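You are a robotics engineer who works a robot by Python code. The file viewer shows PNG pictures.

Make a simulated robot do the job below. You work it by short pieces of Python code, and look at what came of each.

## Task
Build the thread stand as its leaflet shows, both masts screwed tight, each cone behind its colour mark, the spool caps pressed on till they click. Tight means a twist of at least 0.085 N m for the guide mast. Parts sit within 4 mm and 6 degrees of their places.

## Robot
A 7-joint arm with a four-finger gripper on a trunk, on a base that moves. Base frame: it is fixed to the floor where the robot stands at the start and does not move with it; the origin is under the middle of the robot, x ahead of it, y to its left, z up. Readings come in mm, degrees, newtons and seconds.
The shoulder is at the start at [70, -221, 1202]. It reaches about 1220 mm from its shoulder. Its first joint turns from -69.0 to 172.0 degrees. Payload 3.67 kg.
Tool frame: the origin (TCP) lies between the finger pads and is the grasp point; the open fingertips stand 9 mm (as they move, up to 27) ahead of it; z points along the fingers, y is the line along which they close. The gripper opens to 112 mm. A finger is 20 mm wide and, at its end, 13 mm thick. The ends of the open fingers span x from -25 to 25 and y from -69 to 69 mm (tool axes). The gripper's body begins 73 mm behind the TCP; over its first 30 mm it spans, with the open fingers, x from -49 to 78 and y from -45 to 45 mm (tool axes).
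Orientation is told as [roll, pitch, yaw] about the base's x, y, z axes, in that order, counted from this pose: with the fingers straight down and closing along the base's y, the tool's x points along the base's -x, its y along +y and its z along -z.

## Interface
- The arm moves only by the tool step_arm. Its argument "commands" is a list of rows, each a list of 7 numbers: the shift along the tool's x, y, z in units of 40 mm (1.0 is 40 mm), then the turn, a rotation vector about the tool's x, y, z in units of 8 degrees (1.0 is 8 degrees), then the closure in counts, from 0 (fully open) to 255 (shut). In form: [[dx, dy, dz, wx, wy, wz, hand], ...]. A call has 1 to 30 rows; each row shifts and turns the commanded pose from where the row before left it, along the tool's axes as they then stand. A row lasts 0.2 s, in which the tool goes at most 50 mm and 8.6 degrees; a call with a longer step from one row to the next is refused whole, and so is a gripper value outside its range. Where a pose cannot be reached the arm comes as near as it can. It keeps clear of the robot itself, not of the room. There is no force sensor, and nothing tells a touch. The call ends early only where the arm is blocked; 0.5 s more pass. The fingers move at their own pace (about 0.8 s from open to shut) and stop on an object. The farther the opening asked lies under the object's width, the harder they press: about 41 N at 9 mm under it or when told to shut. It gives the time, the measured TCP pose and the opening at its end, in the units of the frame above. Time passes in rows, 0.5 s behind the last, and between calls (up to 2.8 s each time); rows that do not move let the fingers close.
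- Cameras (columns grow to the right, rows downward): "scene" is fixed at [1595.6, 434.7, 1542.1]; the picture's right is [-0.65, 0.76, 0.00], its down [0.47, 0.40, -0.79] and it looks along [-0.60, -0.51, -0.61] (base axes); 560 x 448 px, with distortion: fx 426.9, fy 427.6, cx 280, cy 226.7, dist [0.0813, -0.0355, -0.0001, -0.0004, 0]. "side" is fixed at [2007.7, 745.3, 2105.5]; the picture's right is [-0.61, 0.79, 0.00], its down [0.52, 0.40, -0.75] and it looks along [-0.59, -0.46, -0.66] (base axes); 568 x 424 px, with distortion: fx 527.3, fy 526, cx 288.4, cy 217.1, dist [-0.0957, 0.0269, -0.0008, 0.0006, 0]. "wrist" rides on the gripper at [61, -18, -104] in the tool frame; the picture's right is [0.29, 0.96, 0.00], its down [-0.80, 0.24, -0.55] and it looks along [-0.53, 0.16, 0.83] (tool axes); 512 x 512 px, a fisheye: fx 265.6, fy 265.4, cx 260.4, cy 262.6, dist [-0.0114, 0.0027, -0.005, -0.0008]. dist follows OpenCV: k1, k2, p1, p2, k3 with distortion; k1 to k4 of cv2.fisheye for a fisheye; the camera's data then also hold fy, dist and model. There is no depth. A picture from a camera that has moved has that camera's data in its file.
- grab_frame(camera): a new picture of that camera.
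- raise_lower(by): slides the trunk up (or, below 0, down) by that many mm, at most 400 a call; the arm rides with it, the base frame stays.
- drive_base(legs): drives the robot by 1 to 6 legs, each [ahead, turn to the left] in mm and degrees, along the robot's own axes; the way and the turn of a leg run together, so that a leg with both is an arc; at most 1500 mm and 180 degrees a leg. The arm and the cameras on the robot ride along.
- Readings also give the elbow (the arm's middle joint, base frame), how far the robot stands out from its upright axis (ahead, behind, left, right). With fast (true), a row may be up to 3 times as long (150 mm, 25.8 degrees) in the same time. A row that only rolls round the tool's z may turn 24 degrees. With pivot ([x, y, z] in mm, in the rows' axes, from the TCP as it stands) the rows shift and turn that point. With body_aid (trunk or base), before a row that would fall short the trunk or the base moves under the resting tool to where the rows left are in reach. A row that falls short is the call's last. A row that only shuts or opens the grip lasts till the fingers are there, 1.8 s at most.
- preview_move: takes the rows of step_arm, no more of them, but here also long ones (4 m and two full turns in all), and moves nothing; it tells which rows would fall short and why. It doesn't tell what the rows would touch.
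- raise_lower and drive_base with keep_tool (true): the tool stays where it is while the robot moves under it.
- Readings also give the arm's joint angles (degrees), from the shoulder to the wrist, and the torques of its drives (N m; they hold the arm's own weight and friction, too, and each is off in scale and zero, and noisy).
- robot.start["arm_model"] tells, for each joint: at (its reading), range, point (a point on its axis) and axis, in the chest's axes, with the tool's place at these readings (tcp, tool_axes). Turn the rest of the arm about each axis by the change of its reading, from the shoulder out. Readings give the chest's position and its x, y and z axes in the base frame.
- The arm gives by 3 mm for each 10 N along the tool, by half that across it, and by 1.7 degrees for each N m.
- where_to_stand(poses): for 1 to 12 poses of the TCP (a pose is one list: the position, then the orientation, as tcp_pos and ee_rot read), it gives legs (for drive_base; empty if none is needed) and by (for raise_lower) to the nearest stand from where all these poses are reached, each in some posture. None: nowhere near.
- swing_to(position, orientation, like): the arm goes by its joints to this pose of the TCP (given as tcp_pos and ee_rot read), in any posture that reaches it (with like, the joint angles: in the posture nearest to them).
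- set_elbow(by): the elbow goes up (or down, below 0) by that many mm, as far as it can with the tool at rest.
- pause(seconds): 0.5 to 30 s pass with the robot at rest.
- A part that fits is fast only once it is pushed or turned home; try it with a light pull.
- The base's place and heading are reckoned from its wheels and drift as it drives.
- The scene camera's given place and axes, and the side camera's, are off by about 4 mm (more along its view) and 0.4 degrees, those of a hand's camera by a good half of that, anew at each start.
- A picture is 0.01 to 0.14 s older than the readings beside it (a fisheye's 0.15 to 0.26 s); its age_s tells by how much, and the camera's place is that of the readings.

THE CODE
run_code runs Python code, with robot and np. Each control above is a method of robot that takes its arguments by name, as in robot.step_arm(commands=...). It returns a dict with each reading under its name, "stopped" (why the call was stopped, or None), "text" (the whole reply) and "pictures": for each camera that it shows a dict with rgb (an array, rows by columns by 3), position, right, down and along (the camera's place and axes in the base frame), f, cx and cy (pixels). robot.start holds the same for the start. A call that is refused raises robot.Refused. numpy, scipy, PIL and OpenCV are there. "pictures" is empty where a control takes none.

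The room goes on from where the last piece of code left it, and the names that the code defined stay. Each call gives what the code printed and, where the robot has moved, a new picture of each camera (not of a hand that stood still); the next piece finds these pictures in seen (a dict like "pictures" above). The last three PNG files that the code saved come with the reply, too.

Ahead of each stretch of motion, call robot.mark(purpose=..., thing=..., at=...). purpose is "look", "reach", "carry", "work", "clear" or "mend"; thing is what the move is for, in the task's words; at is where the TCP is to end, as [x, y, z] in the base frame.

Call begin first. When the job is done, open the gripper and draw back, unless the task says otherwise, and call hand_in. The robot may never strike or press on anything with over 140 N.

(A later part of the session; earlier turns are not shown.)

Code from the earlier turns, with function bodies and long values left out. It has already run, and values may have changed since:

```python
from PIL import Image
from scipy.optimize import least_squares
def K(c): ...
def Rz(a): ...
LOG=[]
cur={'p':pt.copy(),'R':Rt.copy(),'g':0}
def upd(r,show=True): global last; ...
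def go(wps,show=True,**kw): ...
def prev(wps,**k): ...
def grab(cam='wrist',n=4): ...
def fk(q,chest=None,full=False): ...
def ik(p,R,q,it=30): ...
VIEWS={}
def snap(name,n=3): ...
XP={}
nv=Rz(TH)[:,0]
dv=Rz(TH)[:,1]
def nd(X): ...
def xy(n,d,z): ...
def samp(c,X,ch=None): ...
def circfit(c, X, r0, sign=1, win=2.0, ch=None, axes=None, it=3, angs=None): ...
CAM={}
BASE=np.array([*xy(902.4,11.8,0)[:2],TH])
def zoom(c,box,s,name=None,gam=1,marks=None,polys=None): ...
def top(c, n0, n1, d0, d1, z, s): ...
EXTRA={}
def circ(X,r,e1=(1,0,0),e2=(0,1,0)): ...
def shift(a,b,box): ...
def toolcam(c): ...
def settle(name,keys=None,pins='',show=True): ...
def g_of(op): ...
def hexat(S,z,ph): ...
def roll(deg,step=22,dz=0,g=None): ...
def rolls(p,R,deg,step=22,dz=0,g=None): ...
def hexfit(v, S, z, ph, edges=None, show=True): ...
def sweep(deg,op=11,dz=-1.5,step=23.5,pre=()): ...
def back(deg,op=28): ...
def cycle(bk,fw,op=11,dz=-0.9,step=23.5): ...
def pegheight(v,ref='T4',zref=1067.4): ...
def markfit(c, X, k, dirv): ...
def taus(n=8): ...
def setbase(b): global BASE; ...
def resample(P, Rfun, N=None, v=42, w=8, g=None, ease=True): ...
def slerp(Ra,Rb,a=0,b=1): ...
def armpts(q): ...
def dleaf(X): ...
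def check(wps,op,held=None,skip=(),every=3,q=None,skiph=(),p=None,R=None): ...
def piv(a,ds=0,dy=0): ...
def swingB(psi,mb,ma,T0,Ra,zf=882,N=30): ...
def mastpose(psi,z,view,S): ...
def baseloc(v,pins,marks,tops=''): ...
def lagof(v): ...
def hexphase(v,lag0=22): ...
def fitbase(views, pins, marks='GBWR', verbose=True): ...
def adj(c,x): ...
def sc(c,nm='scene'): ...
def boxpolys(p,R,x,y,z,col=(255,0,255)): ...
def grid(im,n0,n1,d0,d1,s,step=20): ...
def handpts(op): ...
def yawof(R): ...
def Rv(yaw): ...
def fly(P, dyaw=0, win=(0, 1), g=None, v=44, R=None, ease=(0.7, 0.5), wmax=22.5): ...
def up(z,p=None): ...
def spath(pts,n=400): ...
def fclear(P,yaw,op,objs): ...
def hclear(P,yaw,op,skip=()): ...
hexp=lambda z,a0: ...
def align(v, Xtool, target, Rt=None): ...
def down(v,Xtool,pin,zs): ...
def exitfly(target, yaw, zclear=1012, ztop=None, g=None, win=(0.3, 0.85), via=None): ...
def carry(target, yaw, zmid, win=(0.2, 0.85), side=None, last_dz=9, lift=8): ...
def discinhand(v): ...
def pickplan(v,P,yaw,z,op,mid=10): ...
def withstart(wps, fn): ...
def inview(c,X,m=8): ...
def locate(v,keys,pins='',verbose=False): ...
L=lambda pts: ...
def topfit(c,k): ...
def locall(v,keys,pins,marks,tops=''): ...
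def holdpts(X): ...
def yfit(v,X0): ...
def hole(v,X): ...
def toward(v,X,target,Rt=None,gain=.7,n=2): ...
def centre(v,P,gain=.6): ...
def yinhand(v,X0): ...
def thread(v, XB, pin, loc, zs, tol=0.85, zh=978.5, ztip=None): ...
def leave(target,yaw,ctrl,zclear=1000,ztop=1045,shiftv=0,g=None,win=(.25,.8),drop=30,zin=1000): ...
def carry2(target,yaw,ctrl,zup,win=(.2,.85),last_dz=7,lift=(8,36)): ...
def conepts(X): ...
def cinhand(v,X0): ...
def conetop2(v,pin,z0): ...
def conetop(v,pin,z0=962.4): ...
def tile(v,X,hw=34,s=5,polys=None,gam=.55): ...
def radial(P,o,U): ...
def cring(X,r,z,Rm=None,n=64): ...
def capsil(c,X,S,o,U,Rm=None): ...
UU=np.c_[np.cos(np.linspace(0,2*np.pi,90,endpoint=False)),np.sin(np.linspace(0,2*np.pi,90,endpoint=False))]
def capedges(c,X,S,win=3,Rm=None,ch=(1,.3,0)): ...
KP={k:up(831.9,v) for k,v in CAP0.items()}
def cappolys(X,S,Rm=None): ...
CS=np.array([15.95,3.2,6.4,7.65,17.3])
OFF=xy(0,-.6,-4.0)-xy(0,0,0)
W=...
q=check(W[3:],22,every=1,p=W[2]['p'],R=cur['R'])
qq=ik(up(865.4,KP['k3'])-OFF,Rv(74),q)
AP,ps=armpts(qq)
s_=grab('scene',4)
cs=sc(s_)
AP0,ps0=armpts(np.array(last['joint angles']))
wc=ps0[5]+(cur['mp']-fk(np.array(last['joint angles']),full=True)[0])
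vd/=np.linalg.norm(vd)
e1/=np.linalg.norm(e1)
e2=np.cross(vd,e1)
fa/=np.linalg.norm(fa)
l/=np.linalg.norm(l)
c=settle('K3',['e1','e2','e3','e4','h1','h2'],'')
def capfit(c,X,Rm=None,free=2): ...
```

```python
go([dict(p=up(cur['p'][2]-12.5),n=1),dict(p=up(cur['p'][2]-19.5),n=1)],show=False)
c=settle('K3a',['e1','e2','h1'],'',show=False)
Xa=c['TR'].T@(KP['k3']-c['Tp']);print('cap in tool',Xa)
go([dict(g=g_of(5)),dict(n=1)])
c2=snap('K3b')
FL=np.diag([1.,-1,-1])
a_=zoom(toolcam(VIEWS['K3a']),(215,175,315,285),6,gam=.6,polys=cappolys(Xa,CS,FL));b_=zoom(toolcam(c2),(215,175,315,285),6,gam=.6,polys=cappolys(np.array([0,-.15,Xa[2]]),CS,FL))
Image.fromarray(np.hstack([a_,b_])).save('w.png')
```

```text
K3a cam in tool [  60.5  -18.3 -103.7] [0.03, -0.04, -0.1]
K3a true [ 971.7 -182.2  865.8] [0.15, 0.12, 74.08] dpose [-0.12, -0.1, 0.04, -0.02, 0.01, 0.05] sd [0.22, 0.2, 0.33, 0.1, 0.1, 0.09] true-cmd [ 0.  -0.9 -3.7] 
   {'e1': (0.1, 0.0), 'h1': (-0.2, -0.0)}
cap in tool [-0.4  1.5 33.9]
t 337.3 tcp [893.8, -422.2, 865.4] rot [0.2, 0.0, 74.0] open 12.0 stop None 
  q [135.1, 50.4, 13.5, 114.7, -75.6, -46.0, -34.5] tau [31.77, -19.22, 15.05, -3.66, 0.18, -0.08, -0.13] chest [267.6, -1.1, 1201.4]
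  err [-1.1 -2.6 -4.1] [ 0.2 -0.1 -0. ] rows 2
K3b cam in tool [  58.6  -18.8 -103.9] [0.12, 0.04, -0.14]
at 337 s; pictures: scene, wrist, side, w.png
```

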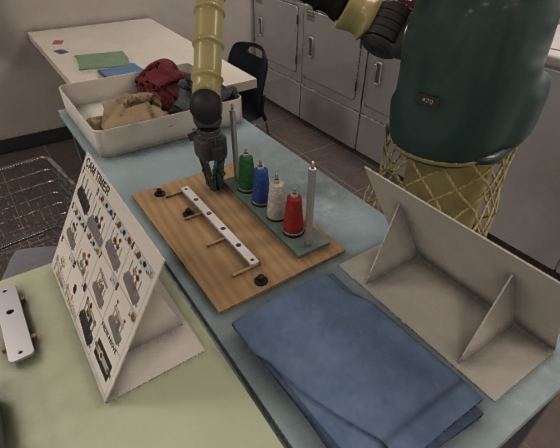

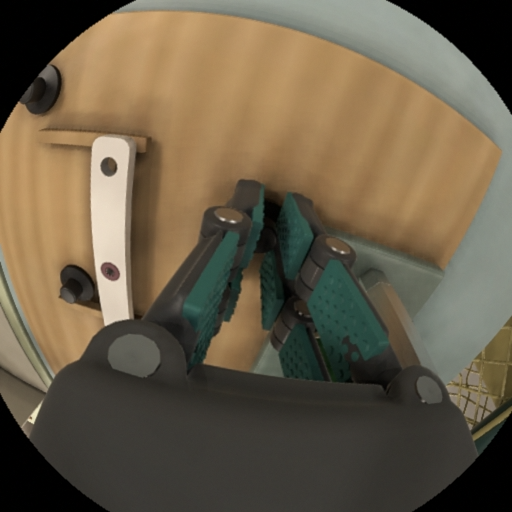

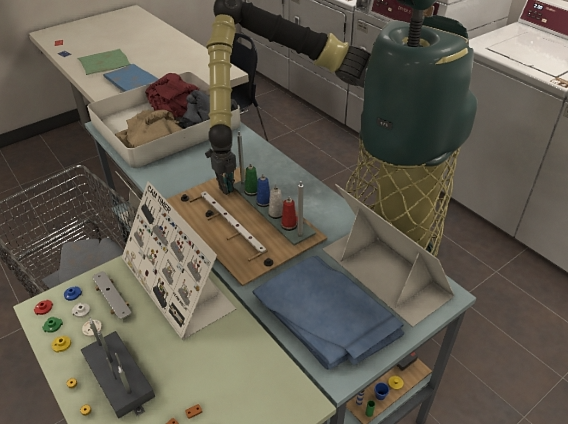

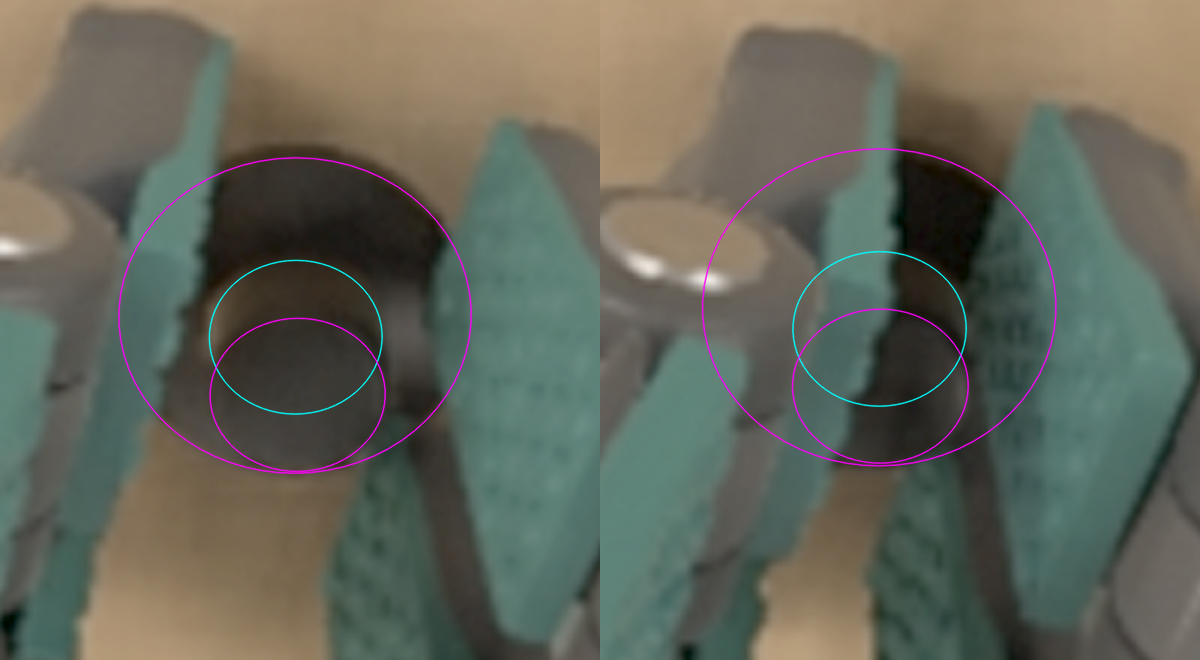

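```python
XK=np.array([-1.3,-.15,33.6])
def cappts(X): return np.vstack([cring(X,16,0,n=16),cring(X,8,0,n=8),X[None]])
OFF=xy(0,-.6,-4.0)-xy(0,0,0)
T=up(983,XP['pG'])-Rv(108)@XK
W=carry2(T,108,[xy(1015,-160,1030),xy(975,-62,1040)],990,lift=(8,34,68),win=(.2,.75))
check(W,12,cappts(XK),every=1);prev(W)
```

```text
0 [ 972. -181.  878.] [ 0.  0. 74.] step 8 0.0 q [136.  50.  14. 115. -75. -47. -35.] hand (11, 'mastA') held (46, 'mastA') arm (7, 'mastA') elbow z 1421.0
1 [ 972. -181.  904.] [ 0.  0. 74.] step 26 0.0 q [139.  51.  14. 115. -73. -49. -36.] hand (17, 'mastA') held (46, 'mastA') arm (7, 'mastA') elbow z 1432.0
2 [ 972. -181.  938.] [ 0.  0. 74.] step 34 0.0 q [143.  51.  14. 116. -71. -52. -37.] hand (17, 'mastA') held (46, 'mastA') arm (11, 'mastA') elbow z 1444.0
3 [ 978. -175.  977.] [ 0.  0. 74.] step 40 0.0 q [146.  51.  15. 115. -68. -56. -39.] hand (23, 'mastA') held (52, 'mastA') arm (37, 'mastA') elbow z 1458.0
4 [ 984. -161.  998.] [ 0.  0. 82.] step 26 8.0 q [146.  51.  18. 114. -67. -58. -46.] hand (30, 'mastA') held (59, 'mastA') arm (58, 'mastA') elbow z 1462.0
5 [ 985. -141. 1015.] [ 0.  0. 90.] step 26 8.0 q [145.  50.  20. 114. -66. -60. -53.] hand (35, 'mastA') held (54, 'coneG') arm (74, 'mastA') elbow z 1466.0
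6 [ 976. -119. 1027.] [ 0.  0. 98.] step 26 8.0 q [145.  49.  23. 115. -65. -61. -58.] hand (39, 'mastA') held (45, 'coneG') arm (85, 'mastA') elbow z 1471.0
7 [ 957. -101. 1032.] [  0.   0. 106.] step 26 8.0 q [145.  49.  25. 118. -66. -61. -63.] hand (36, 'mastA') held (36, 'coneG') arm (88, 'mastA') elbow z 1473.0
8 [ 921.  -99. 1030.] [  0.   0. 108.] step 36 2.0 q [148.  50.  23. 123. -68. -61. -62.] hand (22, 'mastA') held (16, 'pinG') arm (78, 'mastA') elbow z 1475.0
9 [ 903. -108. 1028.] [  0.   0. 108.] step 20 0.0 q [150.  52.  22. 126. -69. -61. -61.] hand (15, 'mastA') held (14, 'pinG') arm (71, 'mastA') elbow z 1473.0
10 [ 903. -108. 1021.] [  0.   0. 108.] step 7 0.0 q [149.  51.  22. 126. -70. -60. -60.] hand (13, 'pinG') held (7, 'pinG') arm (64, 'mastA') elbow z 1471.0
min joint margin 18 hand (11, 'mastA') held (7, 'pinG') arm (7, 'mastA') leaflet 327.0
11 every row is in reach
at 337 s; pictures: scene, wrist, side
```

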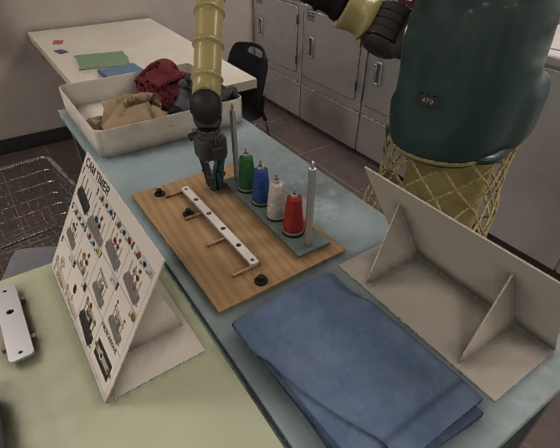

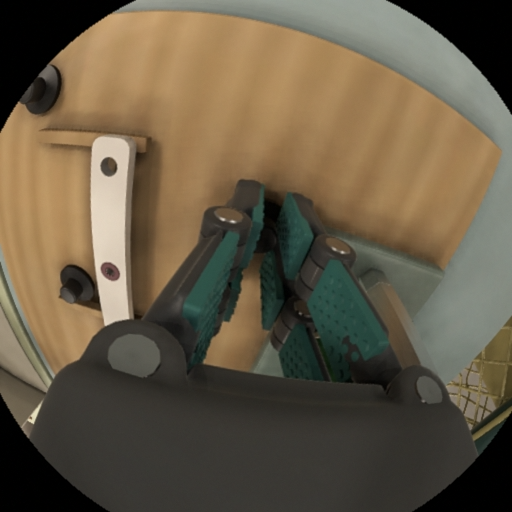

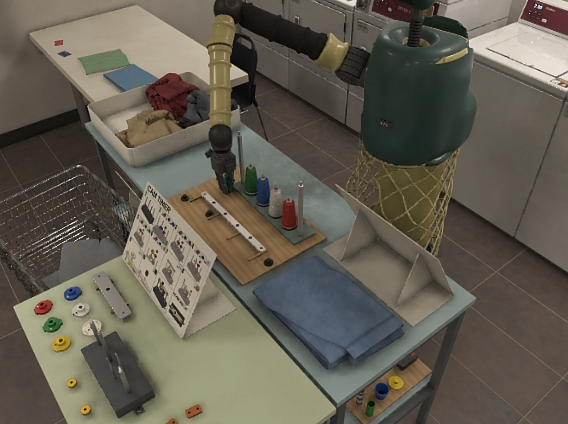

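```python
robot.mark(purpose='carry',thing='spool cap',at=[float(x) for x in up(997,XP['pG'])])
go(W)
settle('K3c',show=False)
c=locate('K3c',['e1','e2','e3','e4','h1','h2'])
zoom(c,(0,0,512,512),2,'w.png',gam=.8,polys=[(circ(up(1081.5,XP['s1']),2.3),(255,0,255)),(circ(up(1065.3,XP['s1']),4),(255,0,255))])
tc=toolcam(VIEWS['K3c']);cl=lambda P:np.vstack([P,P[:1]])
a_=zoom(tc,(235,185,300,275),9,gam=.5);b_=zoom(tc,(235,185,300,275),9,gam=.5,polys=cappolys(XK,CS,FL)+[(cl(cring(XK,16,0)),(255,255,0))])
Image.fromarray(np.hstack([a_,b_])).save('w2.png')
```

```text
t 340.0 tcp [846.8, -332.8, 1018.2] rot [0.0, -0.1, 108.0] open 12.0 stop None 
  q [149.1, 51.7, 21.2, 125.7, -70.0, -59.9, -60.2] tau [27.11, -21.47, 15.1, -4.93, 0.02, -0.07, -0.02] chest [268.3, -1.1, 1201.3]
  err [ 0.  -1.5 -2.4] [ 0.2 -0.2  0. ] rows 11
K3c cam in tool [  60.2  -18.1 -102.4] [0.03, 0.09, -0.16]
K3c true [ 902.8 -109.4 1017.5] [-0.06, -0.1, 108.08] dpose [0.24, 0.03, 0.56, 0.02, -0.04, 0.09] sd [0.31, 0.33, 0.45, 0.08, 0.09, 0.05] true-cmd [-0.1 -1.4 -3.1] 
   {'e1': (-0.0, -0.0), 'e2': (0.0, -0.0), 'e3': (0.0, -0.0), 'e4': (0.0, 0.0), 'h2': (-0.1, 0.2)}
at 340 s; pictures: scene, wrist, side, w.png, w2.png
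```

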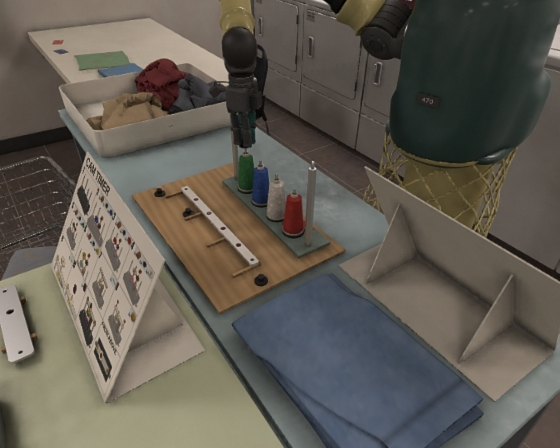

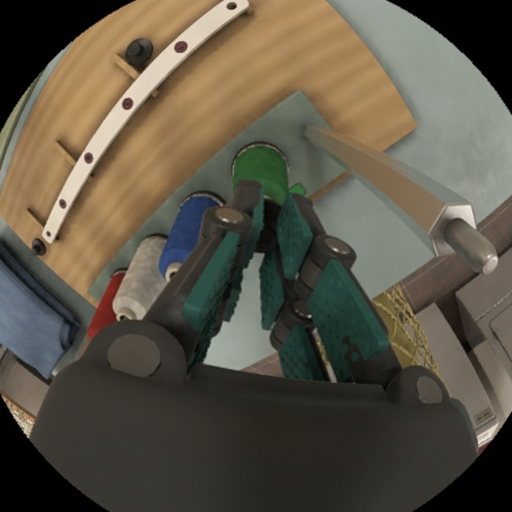

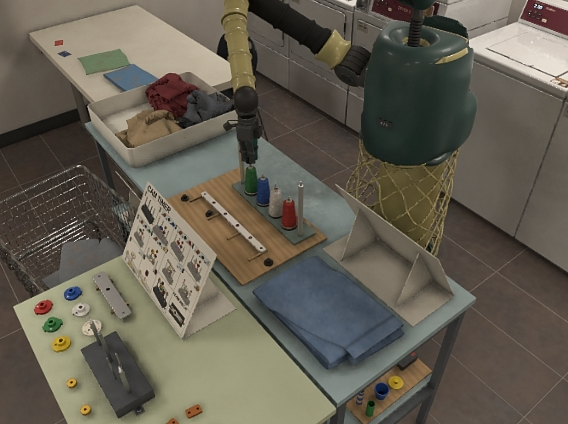

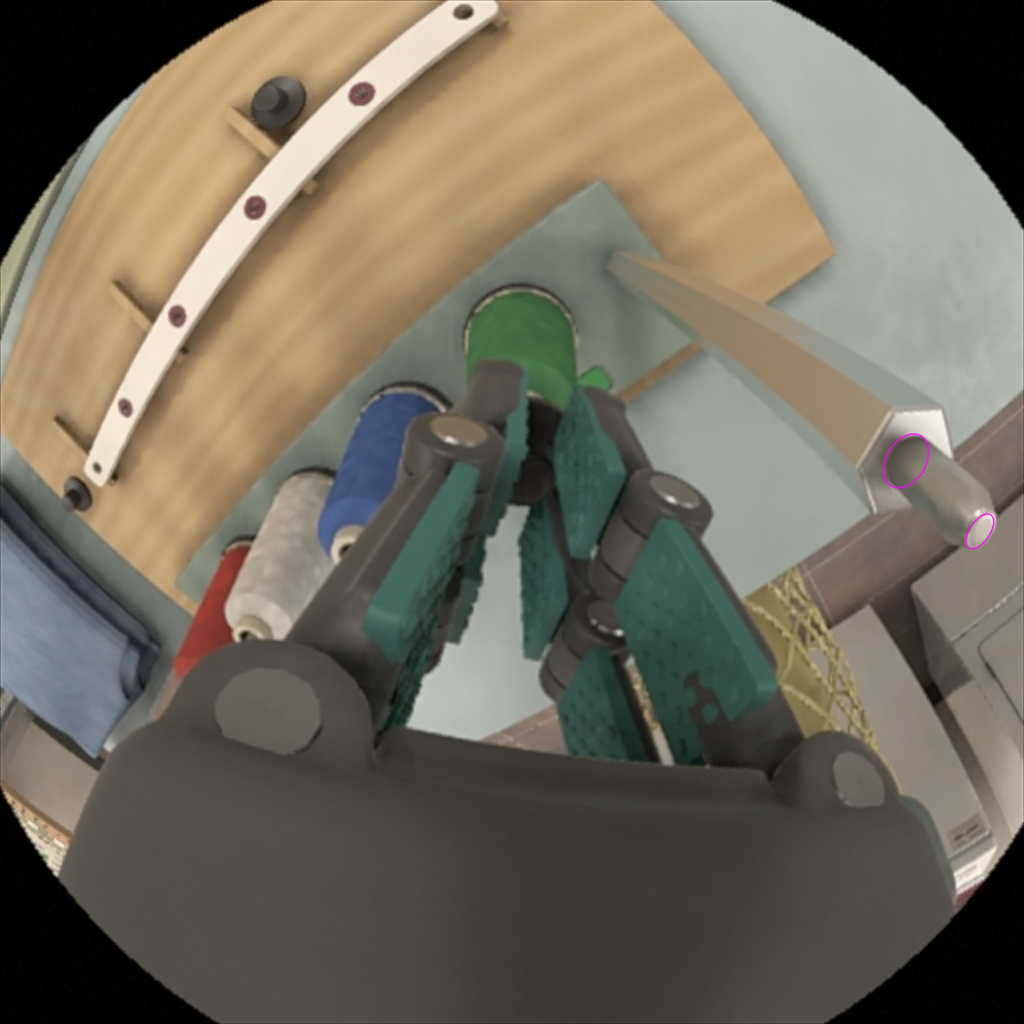

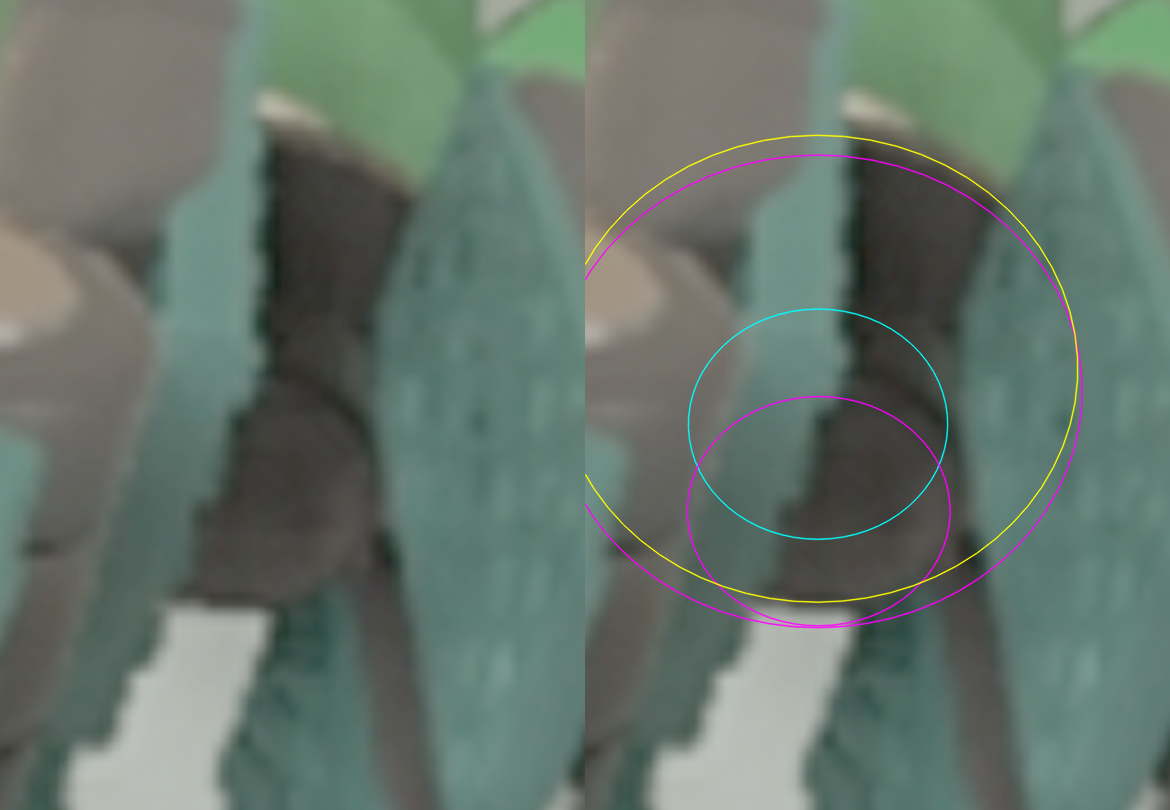

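```python
def capx(v,X,verbose=True):
    # x of the held cap from the flange's near edge and from the knob's far edge, at the given depth
    tc=toolcam(VIEWS[v]);out=[]
    for r,z,angs,sg in((15.95,0,np.r_[22:47:3],1),(7.3,-17.0,np.r_[175:212:4],1),):
        a=np.radians(angs);U=np.c_[np.cos(a),np.sin(a),0*a];t=np.linspace(-2.2,2.2,45)
        Q=(X+[0,0,z]+U*r)[:,None,:]+t[None,:,None]*np.array([np.sign(U[0,0]),0,0])
        I=samp(tc,Q,(.5,1,.3));g=np.gradient(I,axis=1);w=np.clip(g-.5*g.max(1,keepdims=True),0,None)
        e=(w*t).sum(1)/w.sum(1)*np.sign(U[0,0]);out.append(X[0]+np.median(e))
        if verbose: print('  ',(X[0]+e).round(1))
    return np.round(out,2)
print('K3a',capx('K3a',Xa));print('K3b',capx('K3b',np.array([-.5,-.15,33.6])));print('K3c',capx('K3c',np.array([-.3,-.15,33.6])))
```

```text
[-0.4 -0.5 -0.5 -0.7 -0.8 -0.5 -0.6 -0.7 -0.5]
   [-0.8 -0.8 -0.7 -0.8 -1.  -1.1 -1.4 -1.5 -1.7 -1.9]
K3a [-0.5 -1.1]
   [-1.1 -0.4 -0.7 -0.1 -1.8 -1.3 -1.7 -1.2 -2.5]
   [-0.6 -0.6 -0.8 -1.  -1.2 -1.7 -2.1  1.   0.9  1.1]
K3b [-1.2 -0.7]
   [-0.7 -0.7  0.6  1.   0.9  1.5  0.2  0.6  0.6]
   [-0.4 -0.5 -0.5 -0.7 -0.8 -0.8 -0.9 -1.   0.3 -0.9]
K3c [ 0.6 -0.7]
at 340 s; pictures: none, as the robot has not moved
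```

```python
XK=np.array([-.3,-.15,33.7]);KB=['e1','e2','e3','e4','h1','h2']
print(nd(hole('K3c',XK)))
go([toward('K3c',XK,up(978.3,XP['pG']),gain=.8)],show=False)
settle('K3d',show=False);c=locate('K3d',KB)
print('hole',nd(hole('K3d',XK)),'pin',nd(XP['pG']))
for v in('Y4c','Y4c2','CGc','K3c','K3d'):
    X,r,e=circfit(CAM[v],up(1081.5,XP['s1']),2.4,-1,1.0);print(v,nd(X),round(r,2),round(e,2))
print(nd(XP['s1']))
zoom(c,(420,190,512,290),8,'w.png',gam=.8,polys=[(circ(up(1081.5,XP['s1']),2.3),(255,0,255)),(circ(up(1065.3,XP['s1']),4),(255,0,255))])
```

```text
[ 902.7 -109.   983.8]
K3d cam in tool [  59.1  -18.2 -104.7] [0.1, 0.09, -0.04]
K3d true [ 901.9 -107.8 1012.5] [0.0, -0.06, 108.02] dpose [-0.39, -0.47, 0.36, 0.01, -0.01, 0.08] sd [0.3, 0.32, 0.43, 0.08, 0.09, 0.05] true-cmd [-0.6 -1.2 -2.6] 
   {'e1': (-0.0, -0.0), 'e2': (0.1, -0.0), 'e3': (0.0, -0.0), 'e4': (-0.0, 0.1), 'h2': (0.0, 0.2)}
hole [ 901.8 -107.4  978.8] pin [ 902.3 -107.4  976.4]
Y4c [ 900.4 -172.5 1081.5] 2.25 0.11
Y4c2 [ 900.5 -172.4 1081.5] 2.53 0.2
CGc [ 900.5 -172.2 1081.5] 2.57 0.05
K3c [ 900.5 -172.6 1081.5] 2.41 0.08
K3d [ 899.4 -172.6 1081.5] 2.38 0.07
[ 900.5 -172.3  852. ]
at 342 s; pictures: scene, wrist, side, w.png
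```

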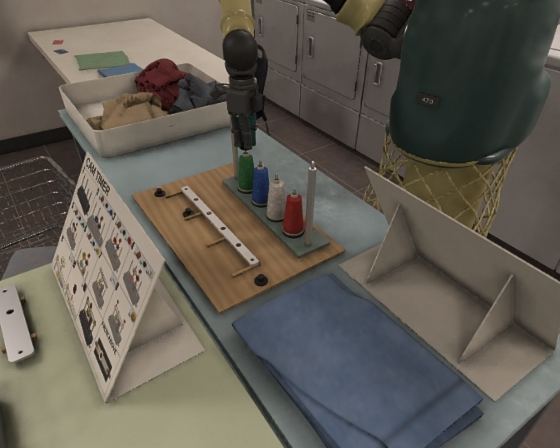

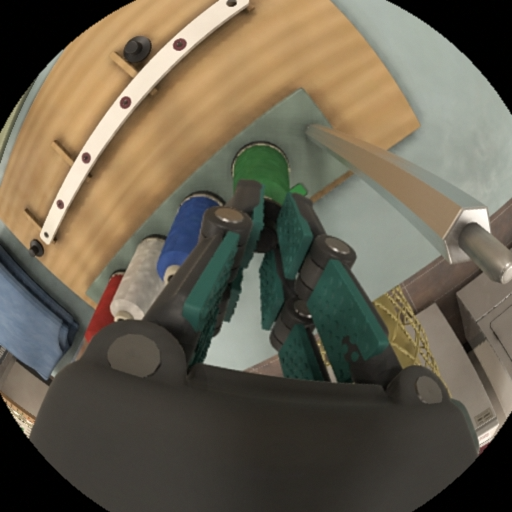

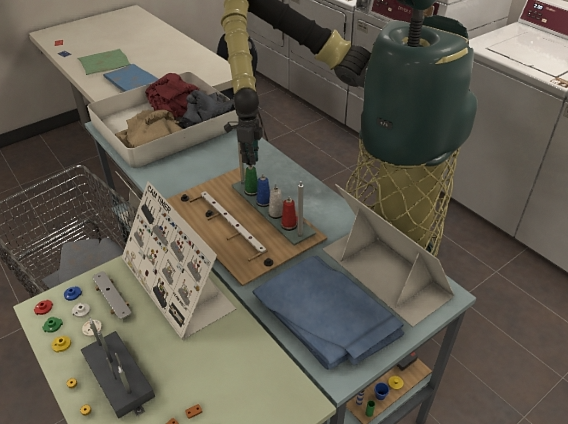

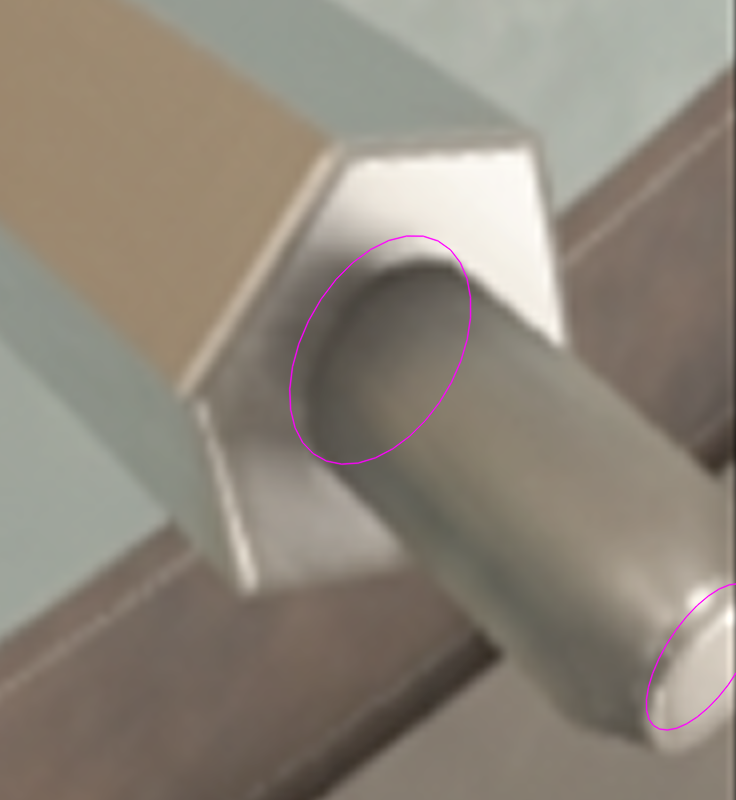

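```python
z0=cur['p'][2];p_=cur['p']+nv*.15
go([dict(p=up(z0-d,p_),n=1) for d in(2,4.5,7.5,10.5)])
settle('K3e');c=locate('K3e',KB)
print('hole',nd(hole('K3e',XK)),'pin',nd(XP['pG']),capx('K3e',XK,False))
tc=toolcam(VIEWS['K3e'])
a_=zoom(toolcam(VIEWS['K3d']),(235,185,300,275),9,gam=.5,polys=cappolys(XK,CS,FL)[2:]);b_=zoom(tc,(235,185,300,275),9,gam=.5,polys=cappolys(XK,CS,FL)[2:])
Image.fromarray(np.hstack([a_,b_])).save('w2.png')
```

```text
t 342.8 tcp [845.7, -331.4, 999.9] rot [0.0, -0.1, 107.9] open 12.0 stop None 
  q [147.6, 51.1, 20.6, 126.0, -71.4, -58.0, -59.2] tau [28.1, -21.81, 14.99, -4.8, 0.18, -0.23, -0.14] chest [268.5, -1.2, 1201.3]
  err [-1.2 -1.5 -4.7] [ 0.3 -0.2 -0.1] rows 4
t 343.3 tcp [845.6, -331.2, 1000.2] rot [0.0, -0.1, 107.9] open 12.0 stop None 
  q [147.6, 51.1, 20.6, 126.0, -71.4, -58.0, -59.2] tau [26.83, -20.47, 14.73, -4.9, 0.11, -0.01, -0.08] chest [268.4, -1.2, 1201.3]
K3e cam in tool [  61.3  -18.2 -104.7] [0.11, 0.05, -0.11]
K3e true [ 901.5 -107.8 1000.9] [-0.06, -0.1, 108.04] dpose [-0.15, 0.69, 0.38, 0.05, -0.02, 0.07] sd [0.29, 0.32, 0.42, 0.08, 0.09, 0.05] true-cmd [-1.1 -1.2 -3.7] 
   {'e1': (-0.0, -0.0), 'e2': (0.0, 0.0), 'e3': (0.1, 0.0), 'e4': (-0.0, -0.0), 'h2': (-0.0, 0.1)}
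hole [ 901.5 -107.4  967.2] pin [ 902.3 -107.4  976.4] [ 0.6 -0.8]
at 343 s; pictures: scene, wrist, side, w2.png
```

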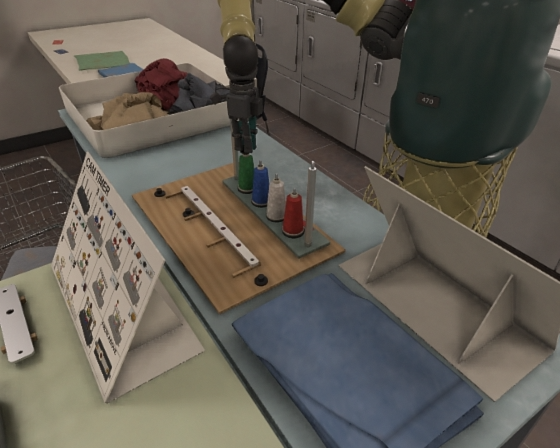

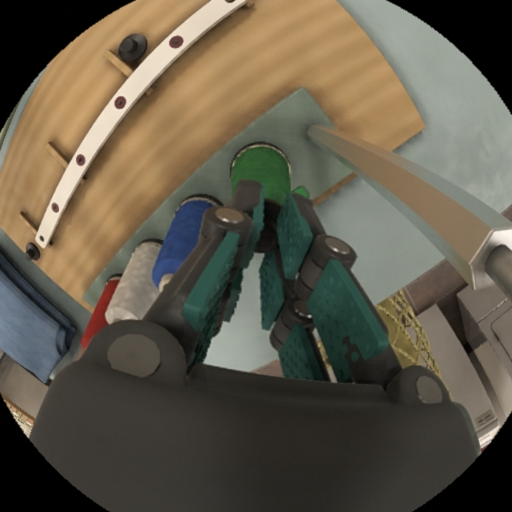

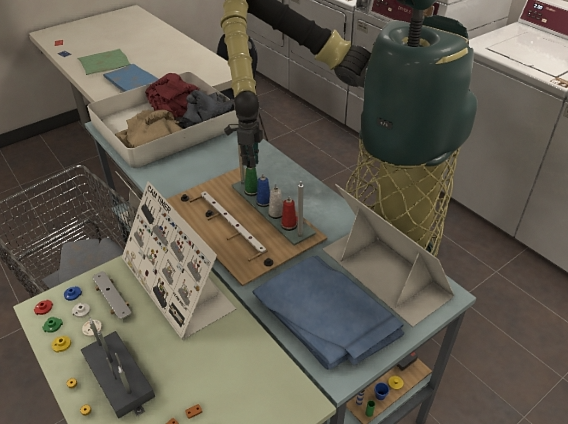

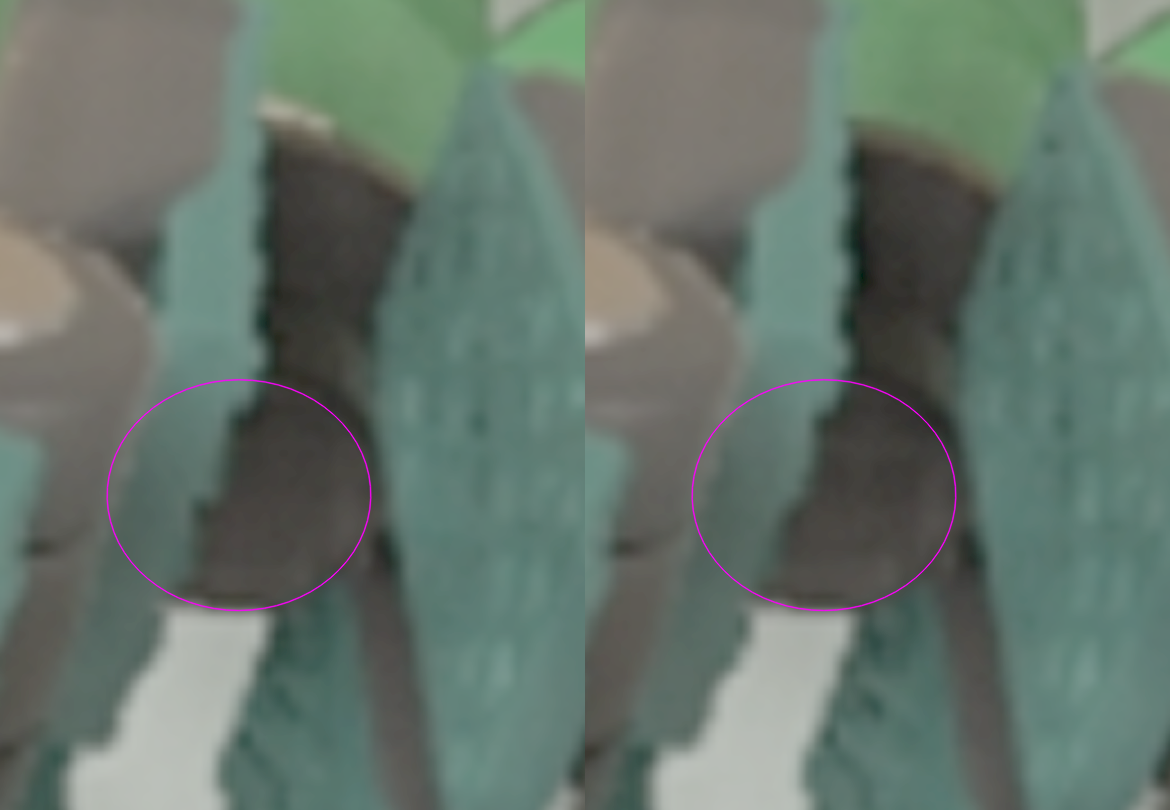

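```python
robot.mark(purpose='work',thing='spool cap',at=[float(x) for x in up(996.5,XP['pG'])])
def fz(tau,tau0):
    q=np.array(last['joint angles']);pp,Rr,ax,ps=fk(q,full=True);J=np.cross(ax,pp-ps)[:,2]/1000
    d=np.array(tau)-tau0;w=1/np.array([.8,.8,.7,.8,.15,.12,.1])**2;return -(J*d*w).sum()/(J*J*w).sum()
tau0=np.mean([L_['joint torques'] for L_ in LOG[-4:]],0)
z0=cur['p'][2];PR=[]
for i,d in enumerate((2.5,5,8,11)):
    go([dict(p=up(z0-d),n=1)],show=False);v='K3p%d'%i;snap(v);c=locate(v,KB)
    print('>> cmd',-d,'read z',last['tcp_pos'][2],'true z',c['Tp'][2].round(1),'bottom',hole(v,XK)[2].round(1),'F',round(fz(last['joint torques'],tau0),1),last['joint torques'],'open',last['opening'],'cap',capx(v,XK,False))
Image.fromarray(np.hstack([zoom(toolcam(VIEWS['K3p%d'%i]),(245,185,290,275),7,gam=.5,polys=cappolys(XK,CS,FL)[2:]) for i in range(4)])).save('w2.png')
```

```text
K3p0 cam in tool [  60.4  -18.9 -103.4] [-0.01, 0.09, -0.15]
K3p0 true [ 901.6 -107.2  998.9] [-0.02, -0.03, 108.06] dpose [0.1, 0.26, 0.05, 0.02, -0.01, 0.07] sd [0.28, 0.3, 0.41, 0.08, 0.09, 0.05] true-cmd [-1.1 -0.7 -3.2] 
   {'e1': (-0.0, 0.0), 'e2': (0.0, -0.0), 'e3': (0.0, -0.0), 'e4': (-0.0, 0.0), 'h2': (0.0, 0.1)}
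>> cmd -2.5 read z 999.1 true z 998.9 bottom 965.2 F 0.1 [27.2, -21.18, 15.22, -4.93, 0.16, -0.05, -0.03] open 12.0 cap [ 0.5 -0.6]
K3p1 cam in tool [  60.4  -18.8 -103.4] [0.02, 0.07, -0.05]
K3p1 true [ 901.6 -107.5  998.6] [-0.11, 0.0, 108.07] dpose [0.17, -0.14, 0.15, 0.02, -0.02, 0.03] sd [0.28, 0.3, 0.41, 0.08, 0.09, 0.05] true-cmd [-1.1 -0.9 -0.9] 
   {'e1': (-0.0, 0.0), 'e2': (0.0, -0.0), 'e3': (-0.0, -0.1), 'e4': (-0.0, 0.0), 'h2': (0.0, 0.1)}
>> cmd -5 read z 998.8 true z 998.6 bottom 964.9 F 7.1 [23.09, -20.53, 13.34, -3.74, 0.36, -0.07, -0.04] open 12.0 cap [ 0.5 -0.7]
K3p2 cam in tool [  61.5  -19.3 -104.1] [0.06, 0.17, -0.09]
K3p2 true [ 901.9 -107.3  998.8] [-0.01, -0.09, 108.08] dpose [-0.45, 0.17, 1.39, 0.05, -0.03, 0.1] sd [0.29, 0.32, 0.46, 0.08, 0.1, 0.06] true-cmd [-0.7 -0.7  2.3] 
   {'e1': (0.0, -0.0), 'e2': (0.0, -0.0), 'e3': (-0.0, -0.0), 'e4': (-0.0, 0.1), 'h2': (0.1, 0.1)}
>> cmd -8 read z 997.4 true z 998.8 bottom 965.1 F 11.1 [21.55, -20.45, 11.55, -2.22, 0.2, 0.37, -0.14] open 12.0 cap [ 0.6 -0.7]
K3p3 cam in tool [  61.7  -18.9 -104.1] [0.04, 0.06, -0.06]
K3p3 true [ 901.4 -107.6  997.4] [-0.07, 0.0, 108.05] dpose [-1.03, 0.07, -0.05, 0.01, 0.03, 0.11] sd [0.3, 0.3, 0.41, 0.08, 0.09, 0.05] true-cmd [-1.3 -1.1  3.8] 
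   {'e1': (-0.0, -0.0), 'e2': (0.1, 0.0), 'e3': (0.0, -0.0), 'e4': (0.0, 0.1), 'h2': (0.0, 0.0)}
>> cmd -11 read z 997.4 true z 997.4 bottom 963.7 F 17.2 [17.65, -20.34, 9.85, -2.58, 0.17, 0.49, -0.05] open 12.0 cap [ 0.6 -0.7]
at 345 s; pictures: scene, wrist, side, w2.png
```

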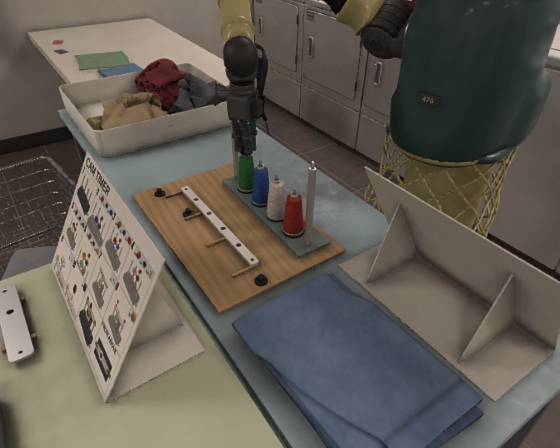

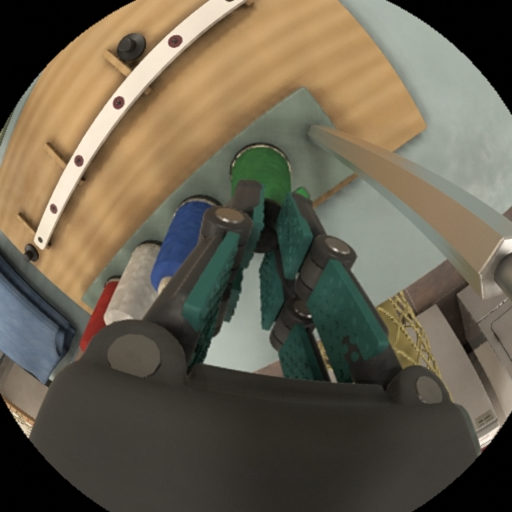

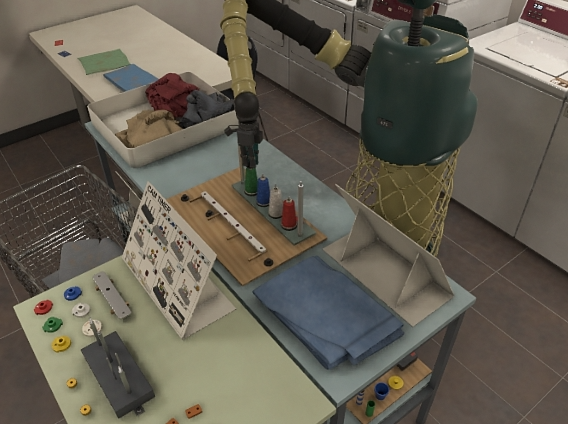

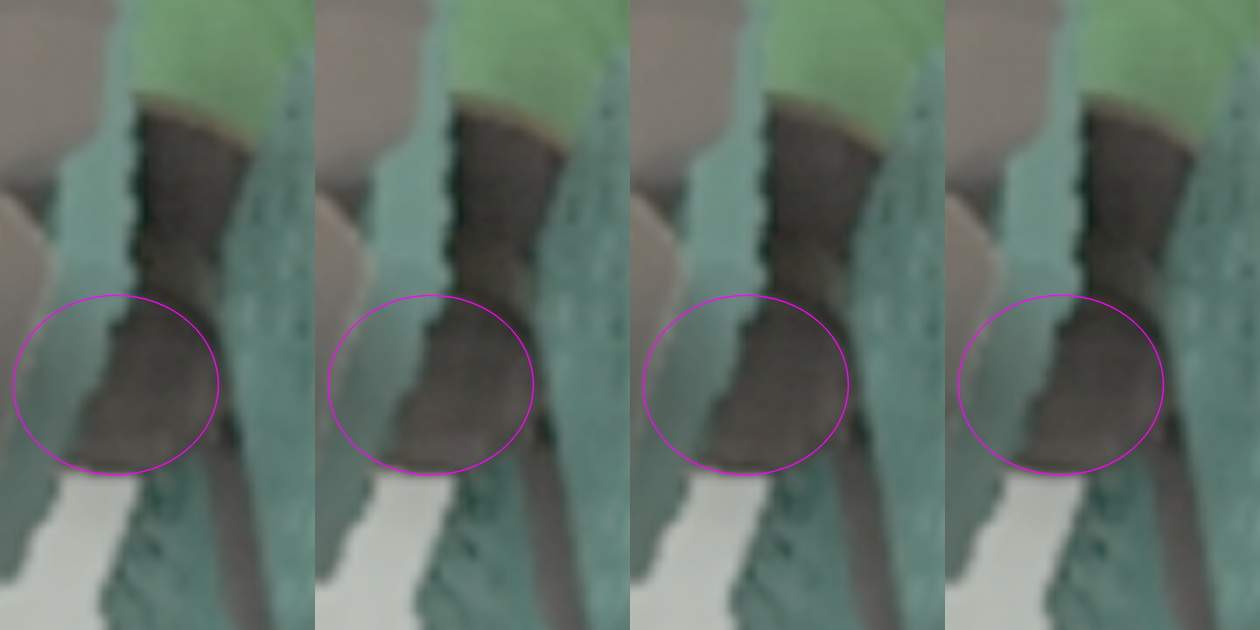

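```python
settle('K3p4',show=False);c=locate('K3p4',KB);zhome=c['Tp'][2]
print('cmd now',cur['p'][2],'home',zhome)
go([dict(p=up(zhome+3.4-2),n=1),dict(p=up(zhome+3.4+2.5),n=1)],show=False)
settle('K3q',show=False);c=locate('K3q',KB)
print('>> pull: read z',last['tcp_pos'][2],'true z',c['Tp'][2].round(1),'F',round(fz(last['joint torques'],tau0),1),last['joint torques'],'cap',capx('K3q',XK,False))
for v in('K3p0','K3p1','K3p2','K3p3','K3p4','K3q'):
    print(v,'mast',shift(VIEWS['K3p4']['rgb'],VIEWS[v]['rgb'],(455,215,508,300)),'white cone',shift(VIEWS['K3p4']['rgb'],VIEWS[v]['rgb'],(95,260,150,320)),'bar',shift(VIEWS['K3p4']['rgb'],VIEWS[v]['rgb'],(60,60,160,170)))
Image.fromarray(np.hstack([zoom(VIEWS[v],(420,190,512,320),5,gam=.8) for v in('K3p1','K3p4','K3q')])).save('w2.png')
```

```text
K3p4 cam in tool [  61.8  -19.1 -104.1] [0.01, 0.08, -0.04]
K3p4 true [ 901.7 -107.6  997.5] [-0.07, -0.02, 108.05] dpose [-0.76, 0.04, 0.04, 0.02, 0.02, 0.11] sd [0.29, 0.31, 0.41, 0.08, 0.09, 0.06] true-cmd [-0.9 -1.   3.9] 
   {'e1': (-0.0, 0.0), 'e2': (0.1, -0.0), 'e3': (-0.0, -0.0), 'e4': (0.0, 0.1), 'h2': (0.0, 0.1)}
cmd now 993.5545934694575 home 997.464726161619
K3q cam in tool [  60.1  -18.1 -103.5] [0.1, 0.12, -0.13]
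K3q true [ 902.  -107.4  998. ] [0.33, -0.29, 107.96] dpose [0.05, -0.28, 0.85, 0.06, -0.05, 0.08] sd [0.3, 0.32, 0.45, 0.08, 0.1, 0.05] true-cmd [-0.7 -0.8 -5.4] 
   {'e1': (-0.1, 0.0), 'e2': (0.1, -0.1), 'e3': (-0.0, -0.0), 'e4': (-0.0, 0.1), 'h2': (-0.0, 0.1)}
>> pull: read z 997.4 true z 998.0 F -3.3 [29.72, -21.28, 15.31, -6.34, -0.53, -0.54, -0.06] cap [ 0.2 -0.7]
K3p0 mast ([-1.9700000286102295, -4.980000019073486], 0.95) white cone ([0.5899999737739563, -0.8399999737739563], 0.996) bar ([0.6000000238418579, -0.4399999976158142], 0.991)
K3p1 mast ([-2.619999885559082, -2.390000104904175], 0.946) white cone ([0.7200000286102295, -0.7599999904632568], 0.996) bar ([0.6600000262260437, -0.20999999344348907], 0.997)
K3p2 mast ([-1.559999942779541, -3.75], 0.959) white cone ([0.5299999713897705, -0.7300000190734863], 0.995) bar ([0.7699999809265137, -0.4099999964237213], 0.991)
K3p3 mast ([-0.07999999821186066, -0.019999999552965164], 0.998) white cone ([-0.10999999940395355, -0.03999999910593033], 0.997) bar ([-0.3100000023841858, -0.09000000357627869], 0.996)
K3p4 mast ([-0.0, 0.0], 1.0) white cone ([0.0, -0.0], 1.0) bar ([-0.0, 0.0], 1.0)
K3q mast ([0.12999999523162842, 2.5199999809265137], 0.957) white cone ([0.05999999865889549, -0.33000001311302185], 0.983) bar ([-0.9300000071525574, -0.4699999988079071], 0.989)
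at 347 s; pictures: scene, wrist, side, w2.png
```

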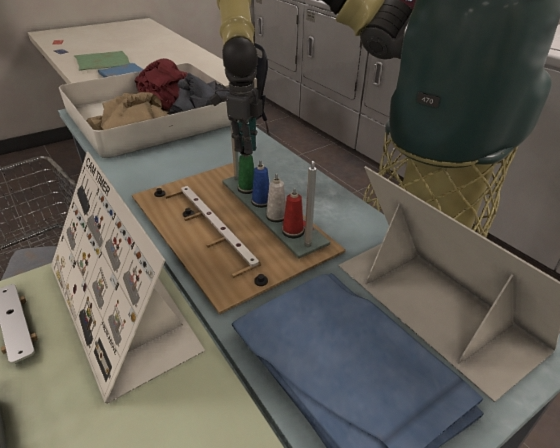

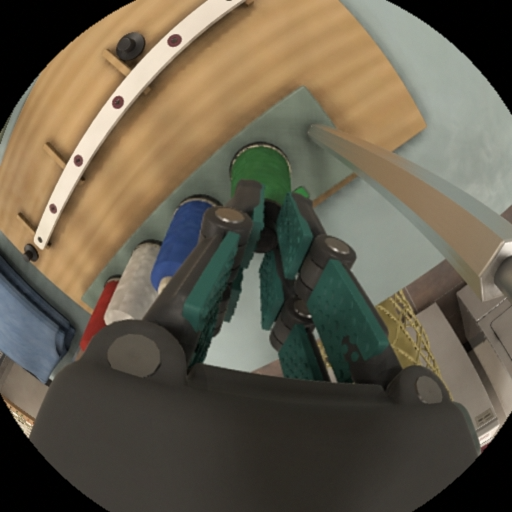

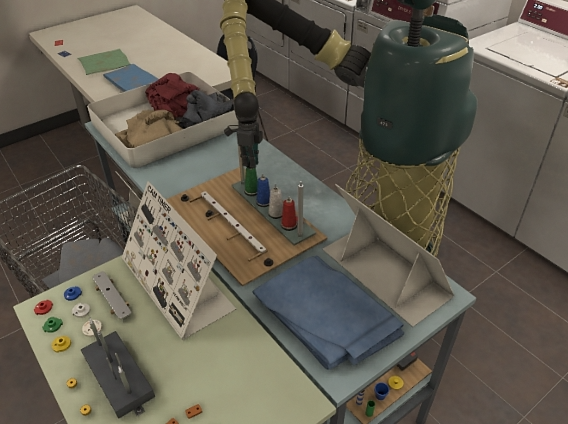

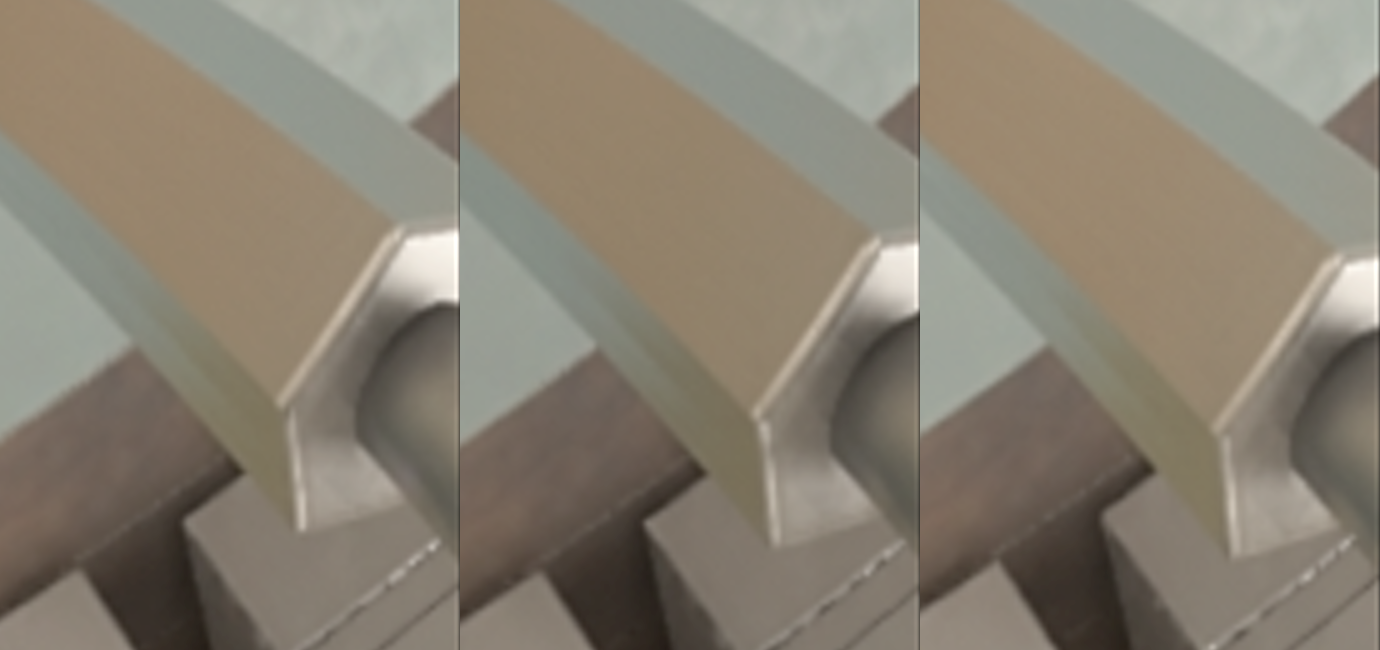

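```python
ims=[]
for v,b in(('CW',(1030,1150,-270,-170)),('Y2',(1030,1150,-140,-40)),('CG',(1030,1150,150,250))):
    im=top(CAM[v],*b,839.6,4.6);ims.append(grid(im,*b,4.6,10))
Image.fromarray(np.hstack(ims)).save('w.png')
```

```text
at 347 s; pictures: w.png
```

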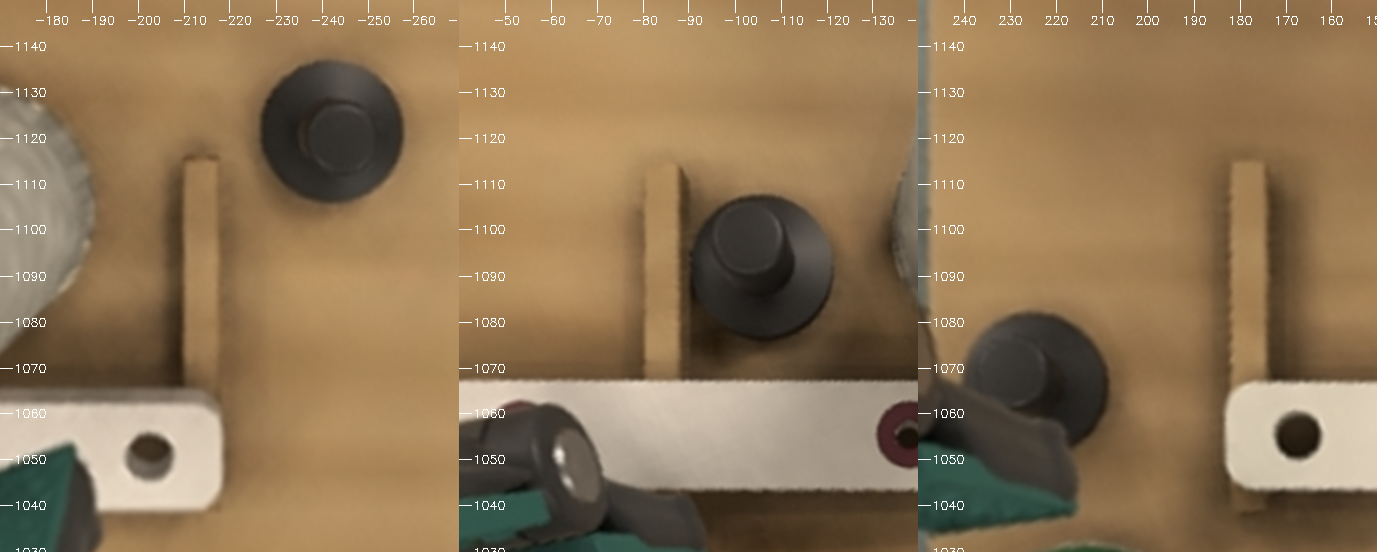

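```python
EXTRA['capG']=(*XP['pG'][:2],8,981.5)
OFF=xy(-.6,-.4,-3.2)-xy(0,0,0)
W=leave(up(883,KP['k2']),100,[xy(1000,-70,1030),xy(1100,-215,990)],zclear=1018,ztop=1040,zin=965,drop=30,shiftv=dv*1)
check(W,22,every=0,skip=('capG','pinG','coneG'));check(W[1:],22,every=0)
robot.mark(purpose='clear',thing='spool cap',at=[float(x) for x in up(1015)])
go([dict(g=g_of(22)),dict(n=1)],show=False)
c2=snap('K3g');zoom(c2,(200,130,330,300),5,'w2.png',gam=.6)
robot.mark(purpose='reach',thing='spool cap',at=[float(x) for x in up(865.4,KP['k2'])])
go(W)
c=settle('K2',KB,'')
print('cap in tool',c['TR'].T@(KP['k2']-c['Tp']))
zoom(c,(0,0,512,512),2,'w.png',gam=.8,polys=cappolys(KP['k2'],CS))
```

```text
min joint margin 18 hand (17, 'mastA') held (999, '') arm (63, 'mastA') leaflet 329.0
min joint margin 22 hand (16, 'capG') held (999, '') arm (76, 'mastA') leaflet 334.0
K3g cam in tool [  59.5  -17.  -104.9] [0.09, 0.02, -0.08]
t 350.4 tcp [1022.0, -518.0, 882.8] rot [0.1, 0.0, 100.0] open 22.0 stop None 
  q [125.3, 51.2, 23.5, 91.3, -64.7, -54.9, -80.9] tau [38.06, -18.42, 15.78, -5.92, 0.04, -0.06, 0.0] chest [268.1, -1.0, 1201.0]
  err [-2.5 -1.4 -3.4] [ 0.2 -0.2  0. ] rows 11
t 350.9 tcp [1021.9, -518.0, 882.9] rot [0.1, 0.0, 100.0] open 22.0 stop None 
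  q [125.3, 51.2, 23.5, 91.3, -64.7, -54.9, -80.9] tau [37.79, -19.49, 16.45, -6.39, 0.04, -0.05, -0.07] chest [268.0, -1.0, 1201.0]
K2 cam in tool [  61.   -18.1 -103.2] [0.06, 0.09, -0.13]
K2 true [1119.4 -244.4  882.9] [0.09, 0.01, 100.07] dpose [0.32, 0.44, 0.42, 0.02, 0.0, -0.01] sd [0.34, 0.68, 0.55, 0.1, 0.1, 0.1] true-cmd [-2.  -1.7 -3.3] 
   {'e1': (-0.0, 0.0)}
cap in tool [-0.6 -1.9 51. ]
at 351 s; pictures: scene, wrist, side, w2.png, w.png
```

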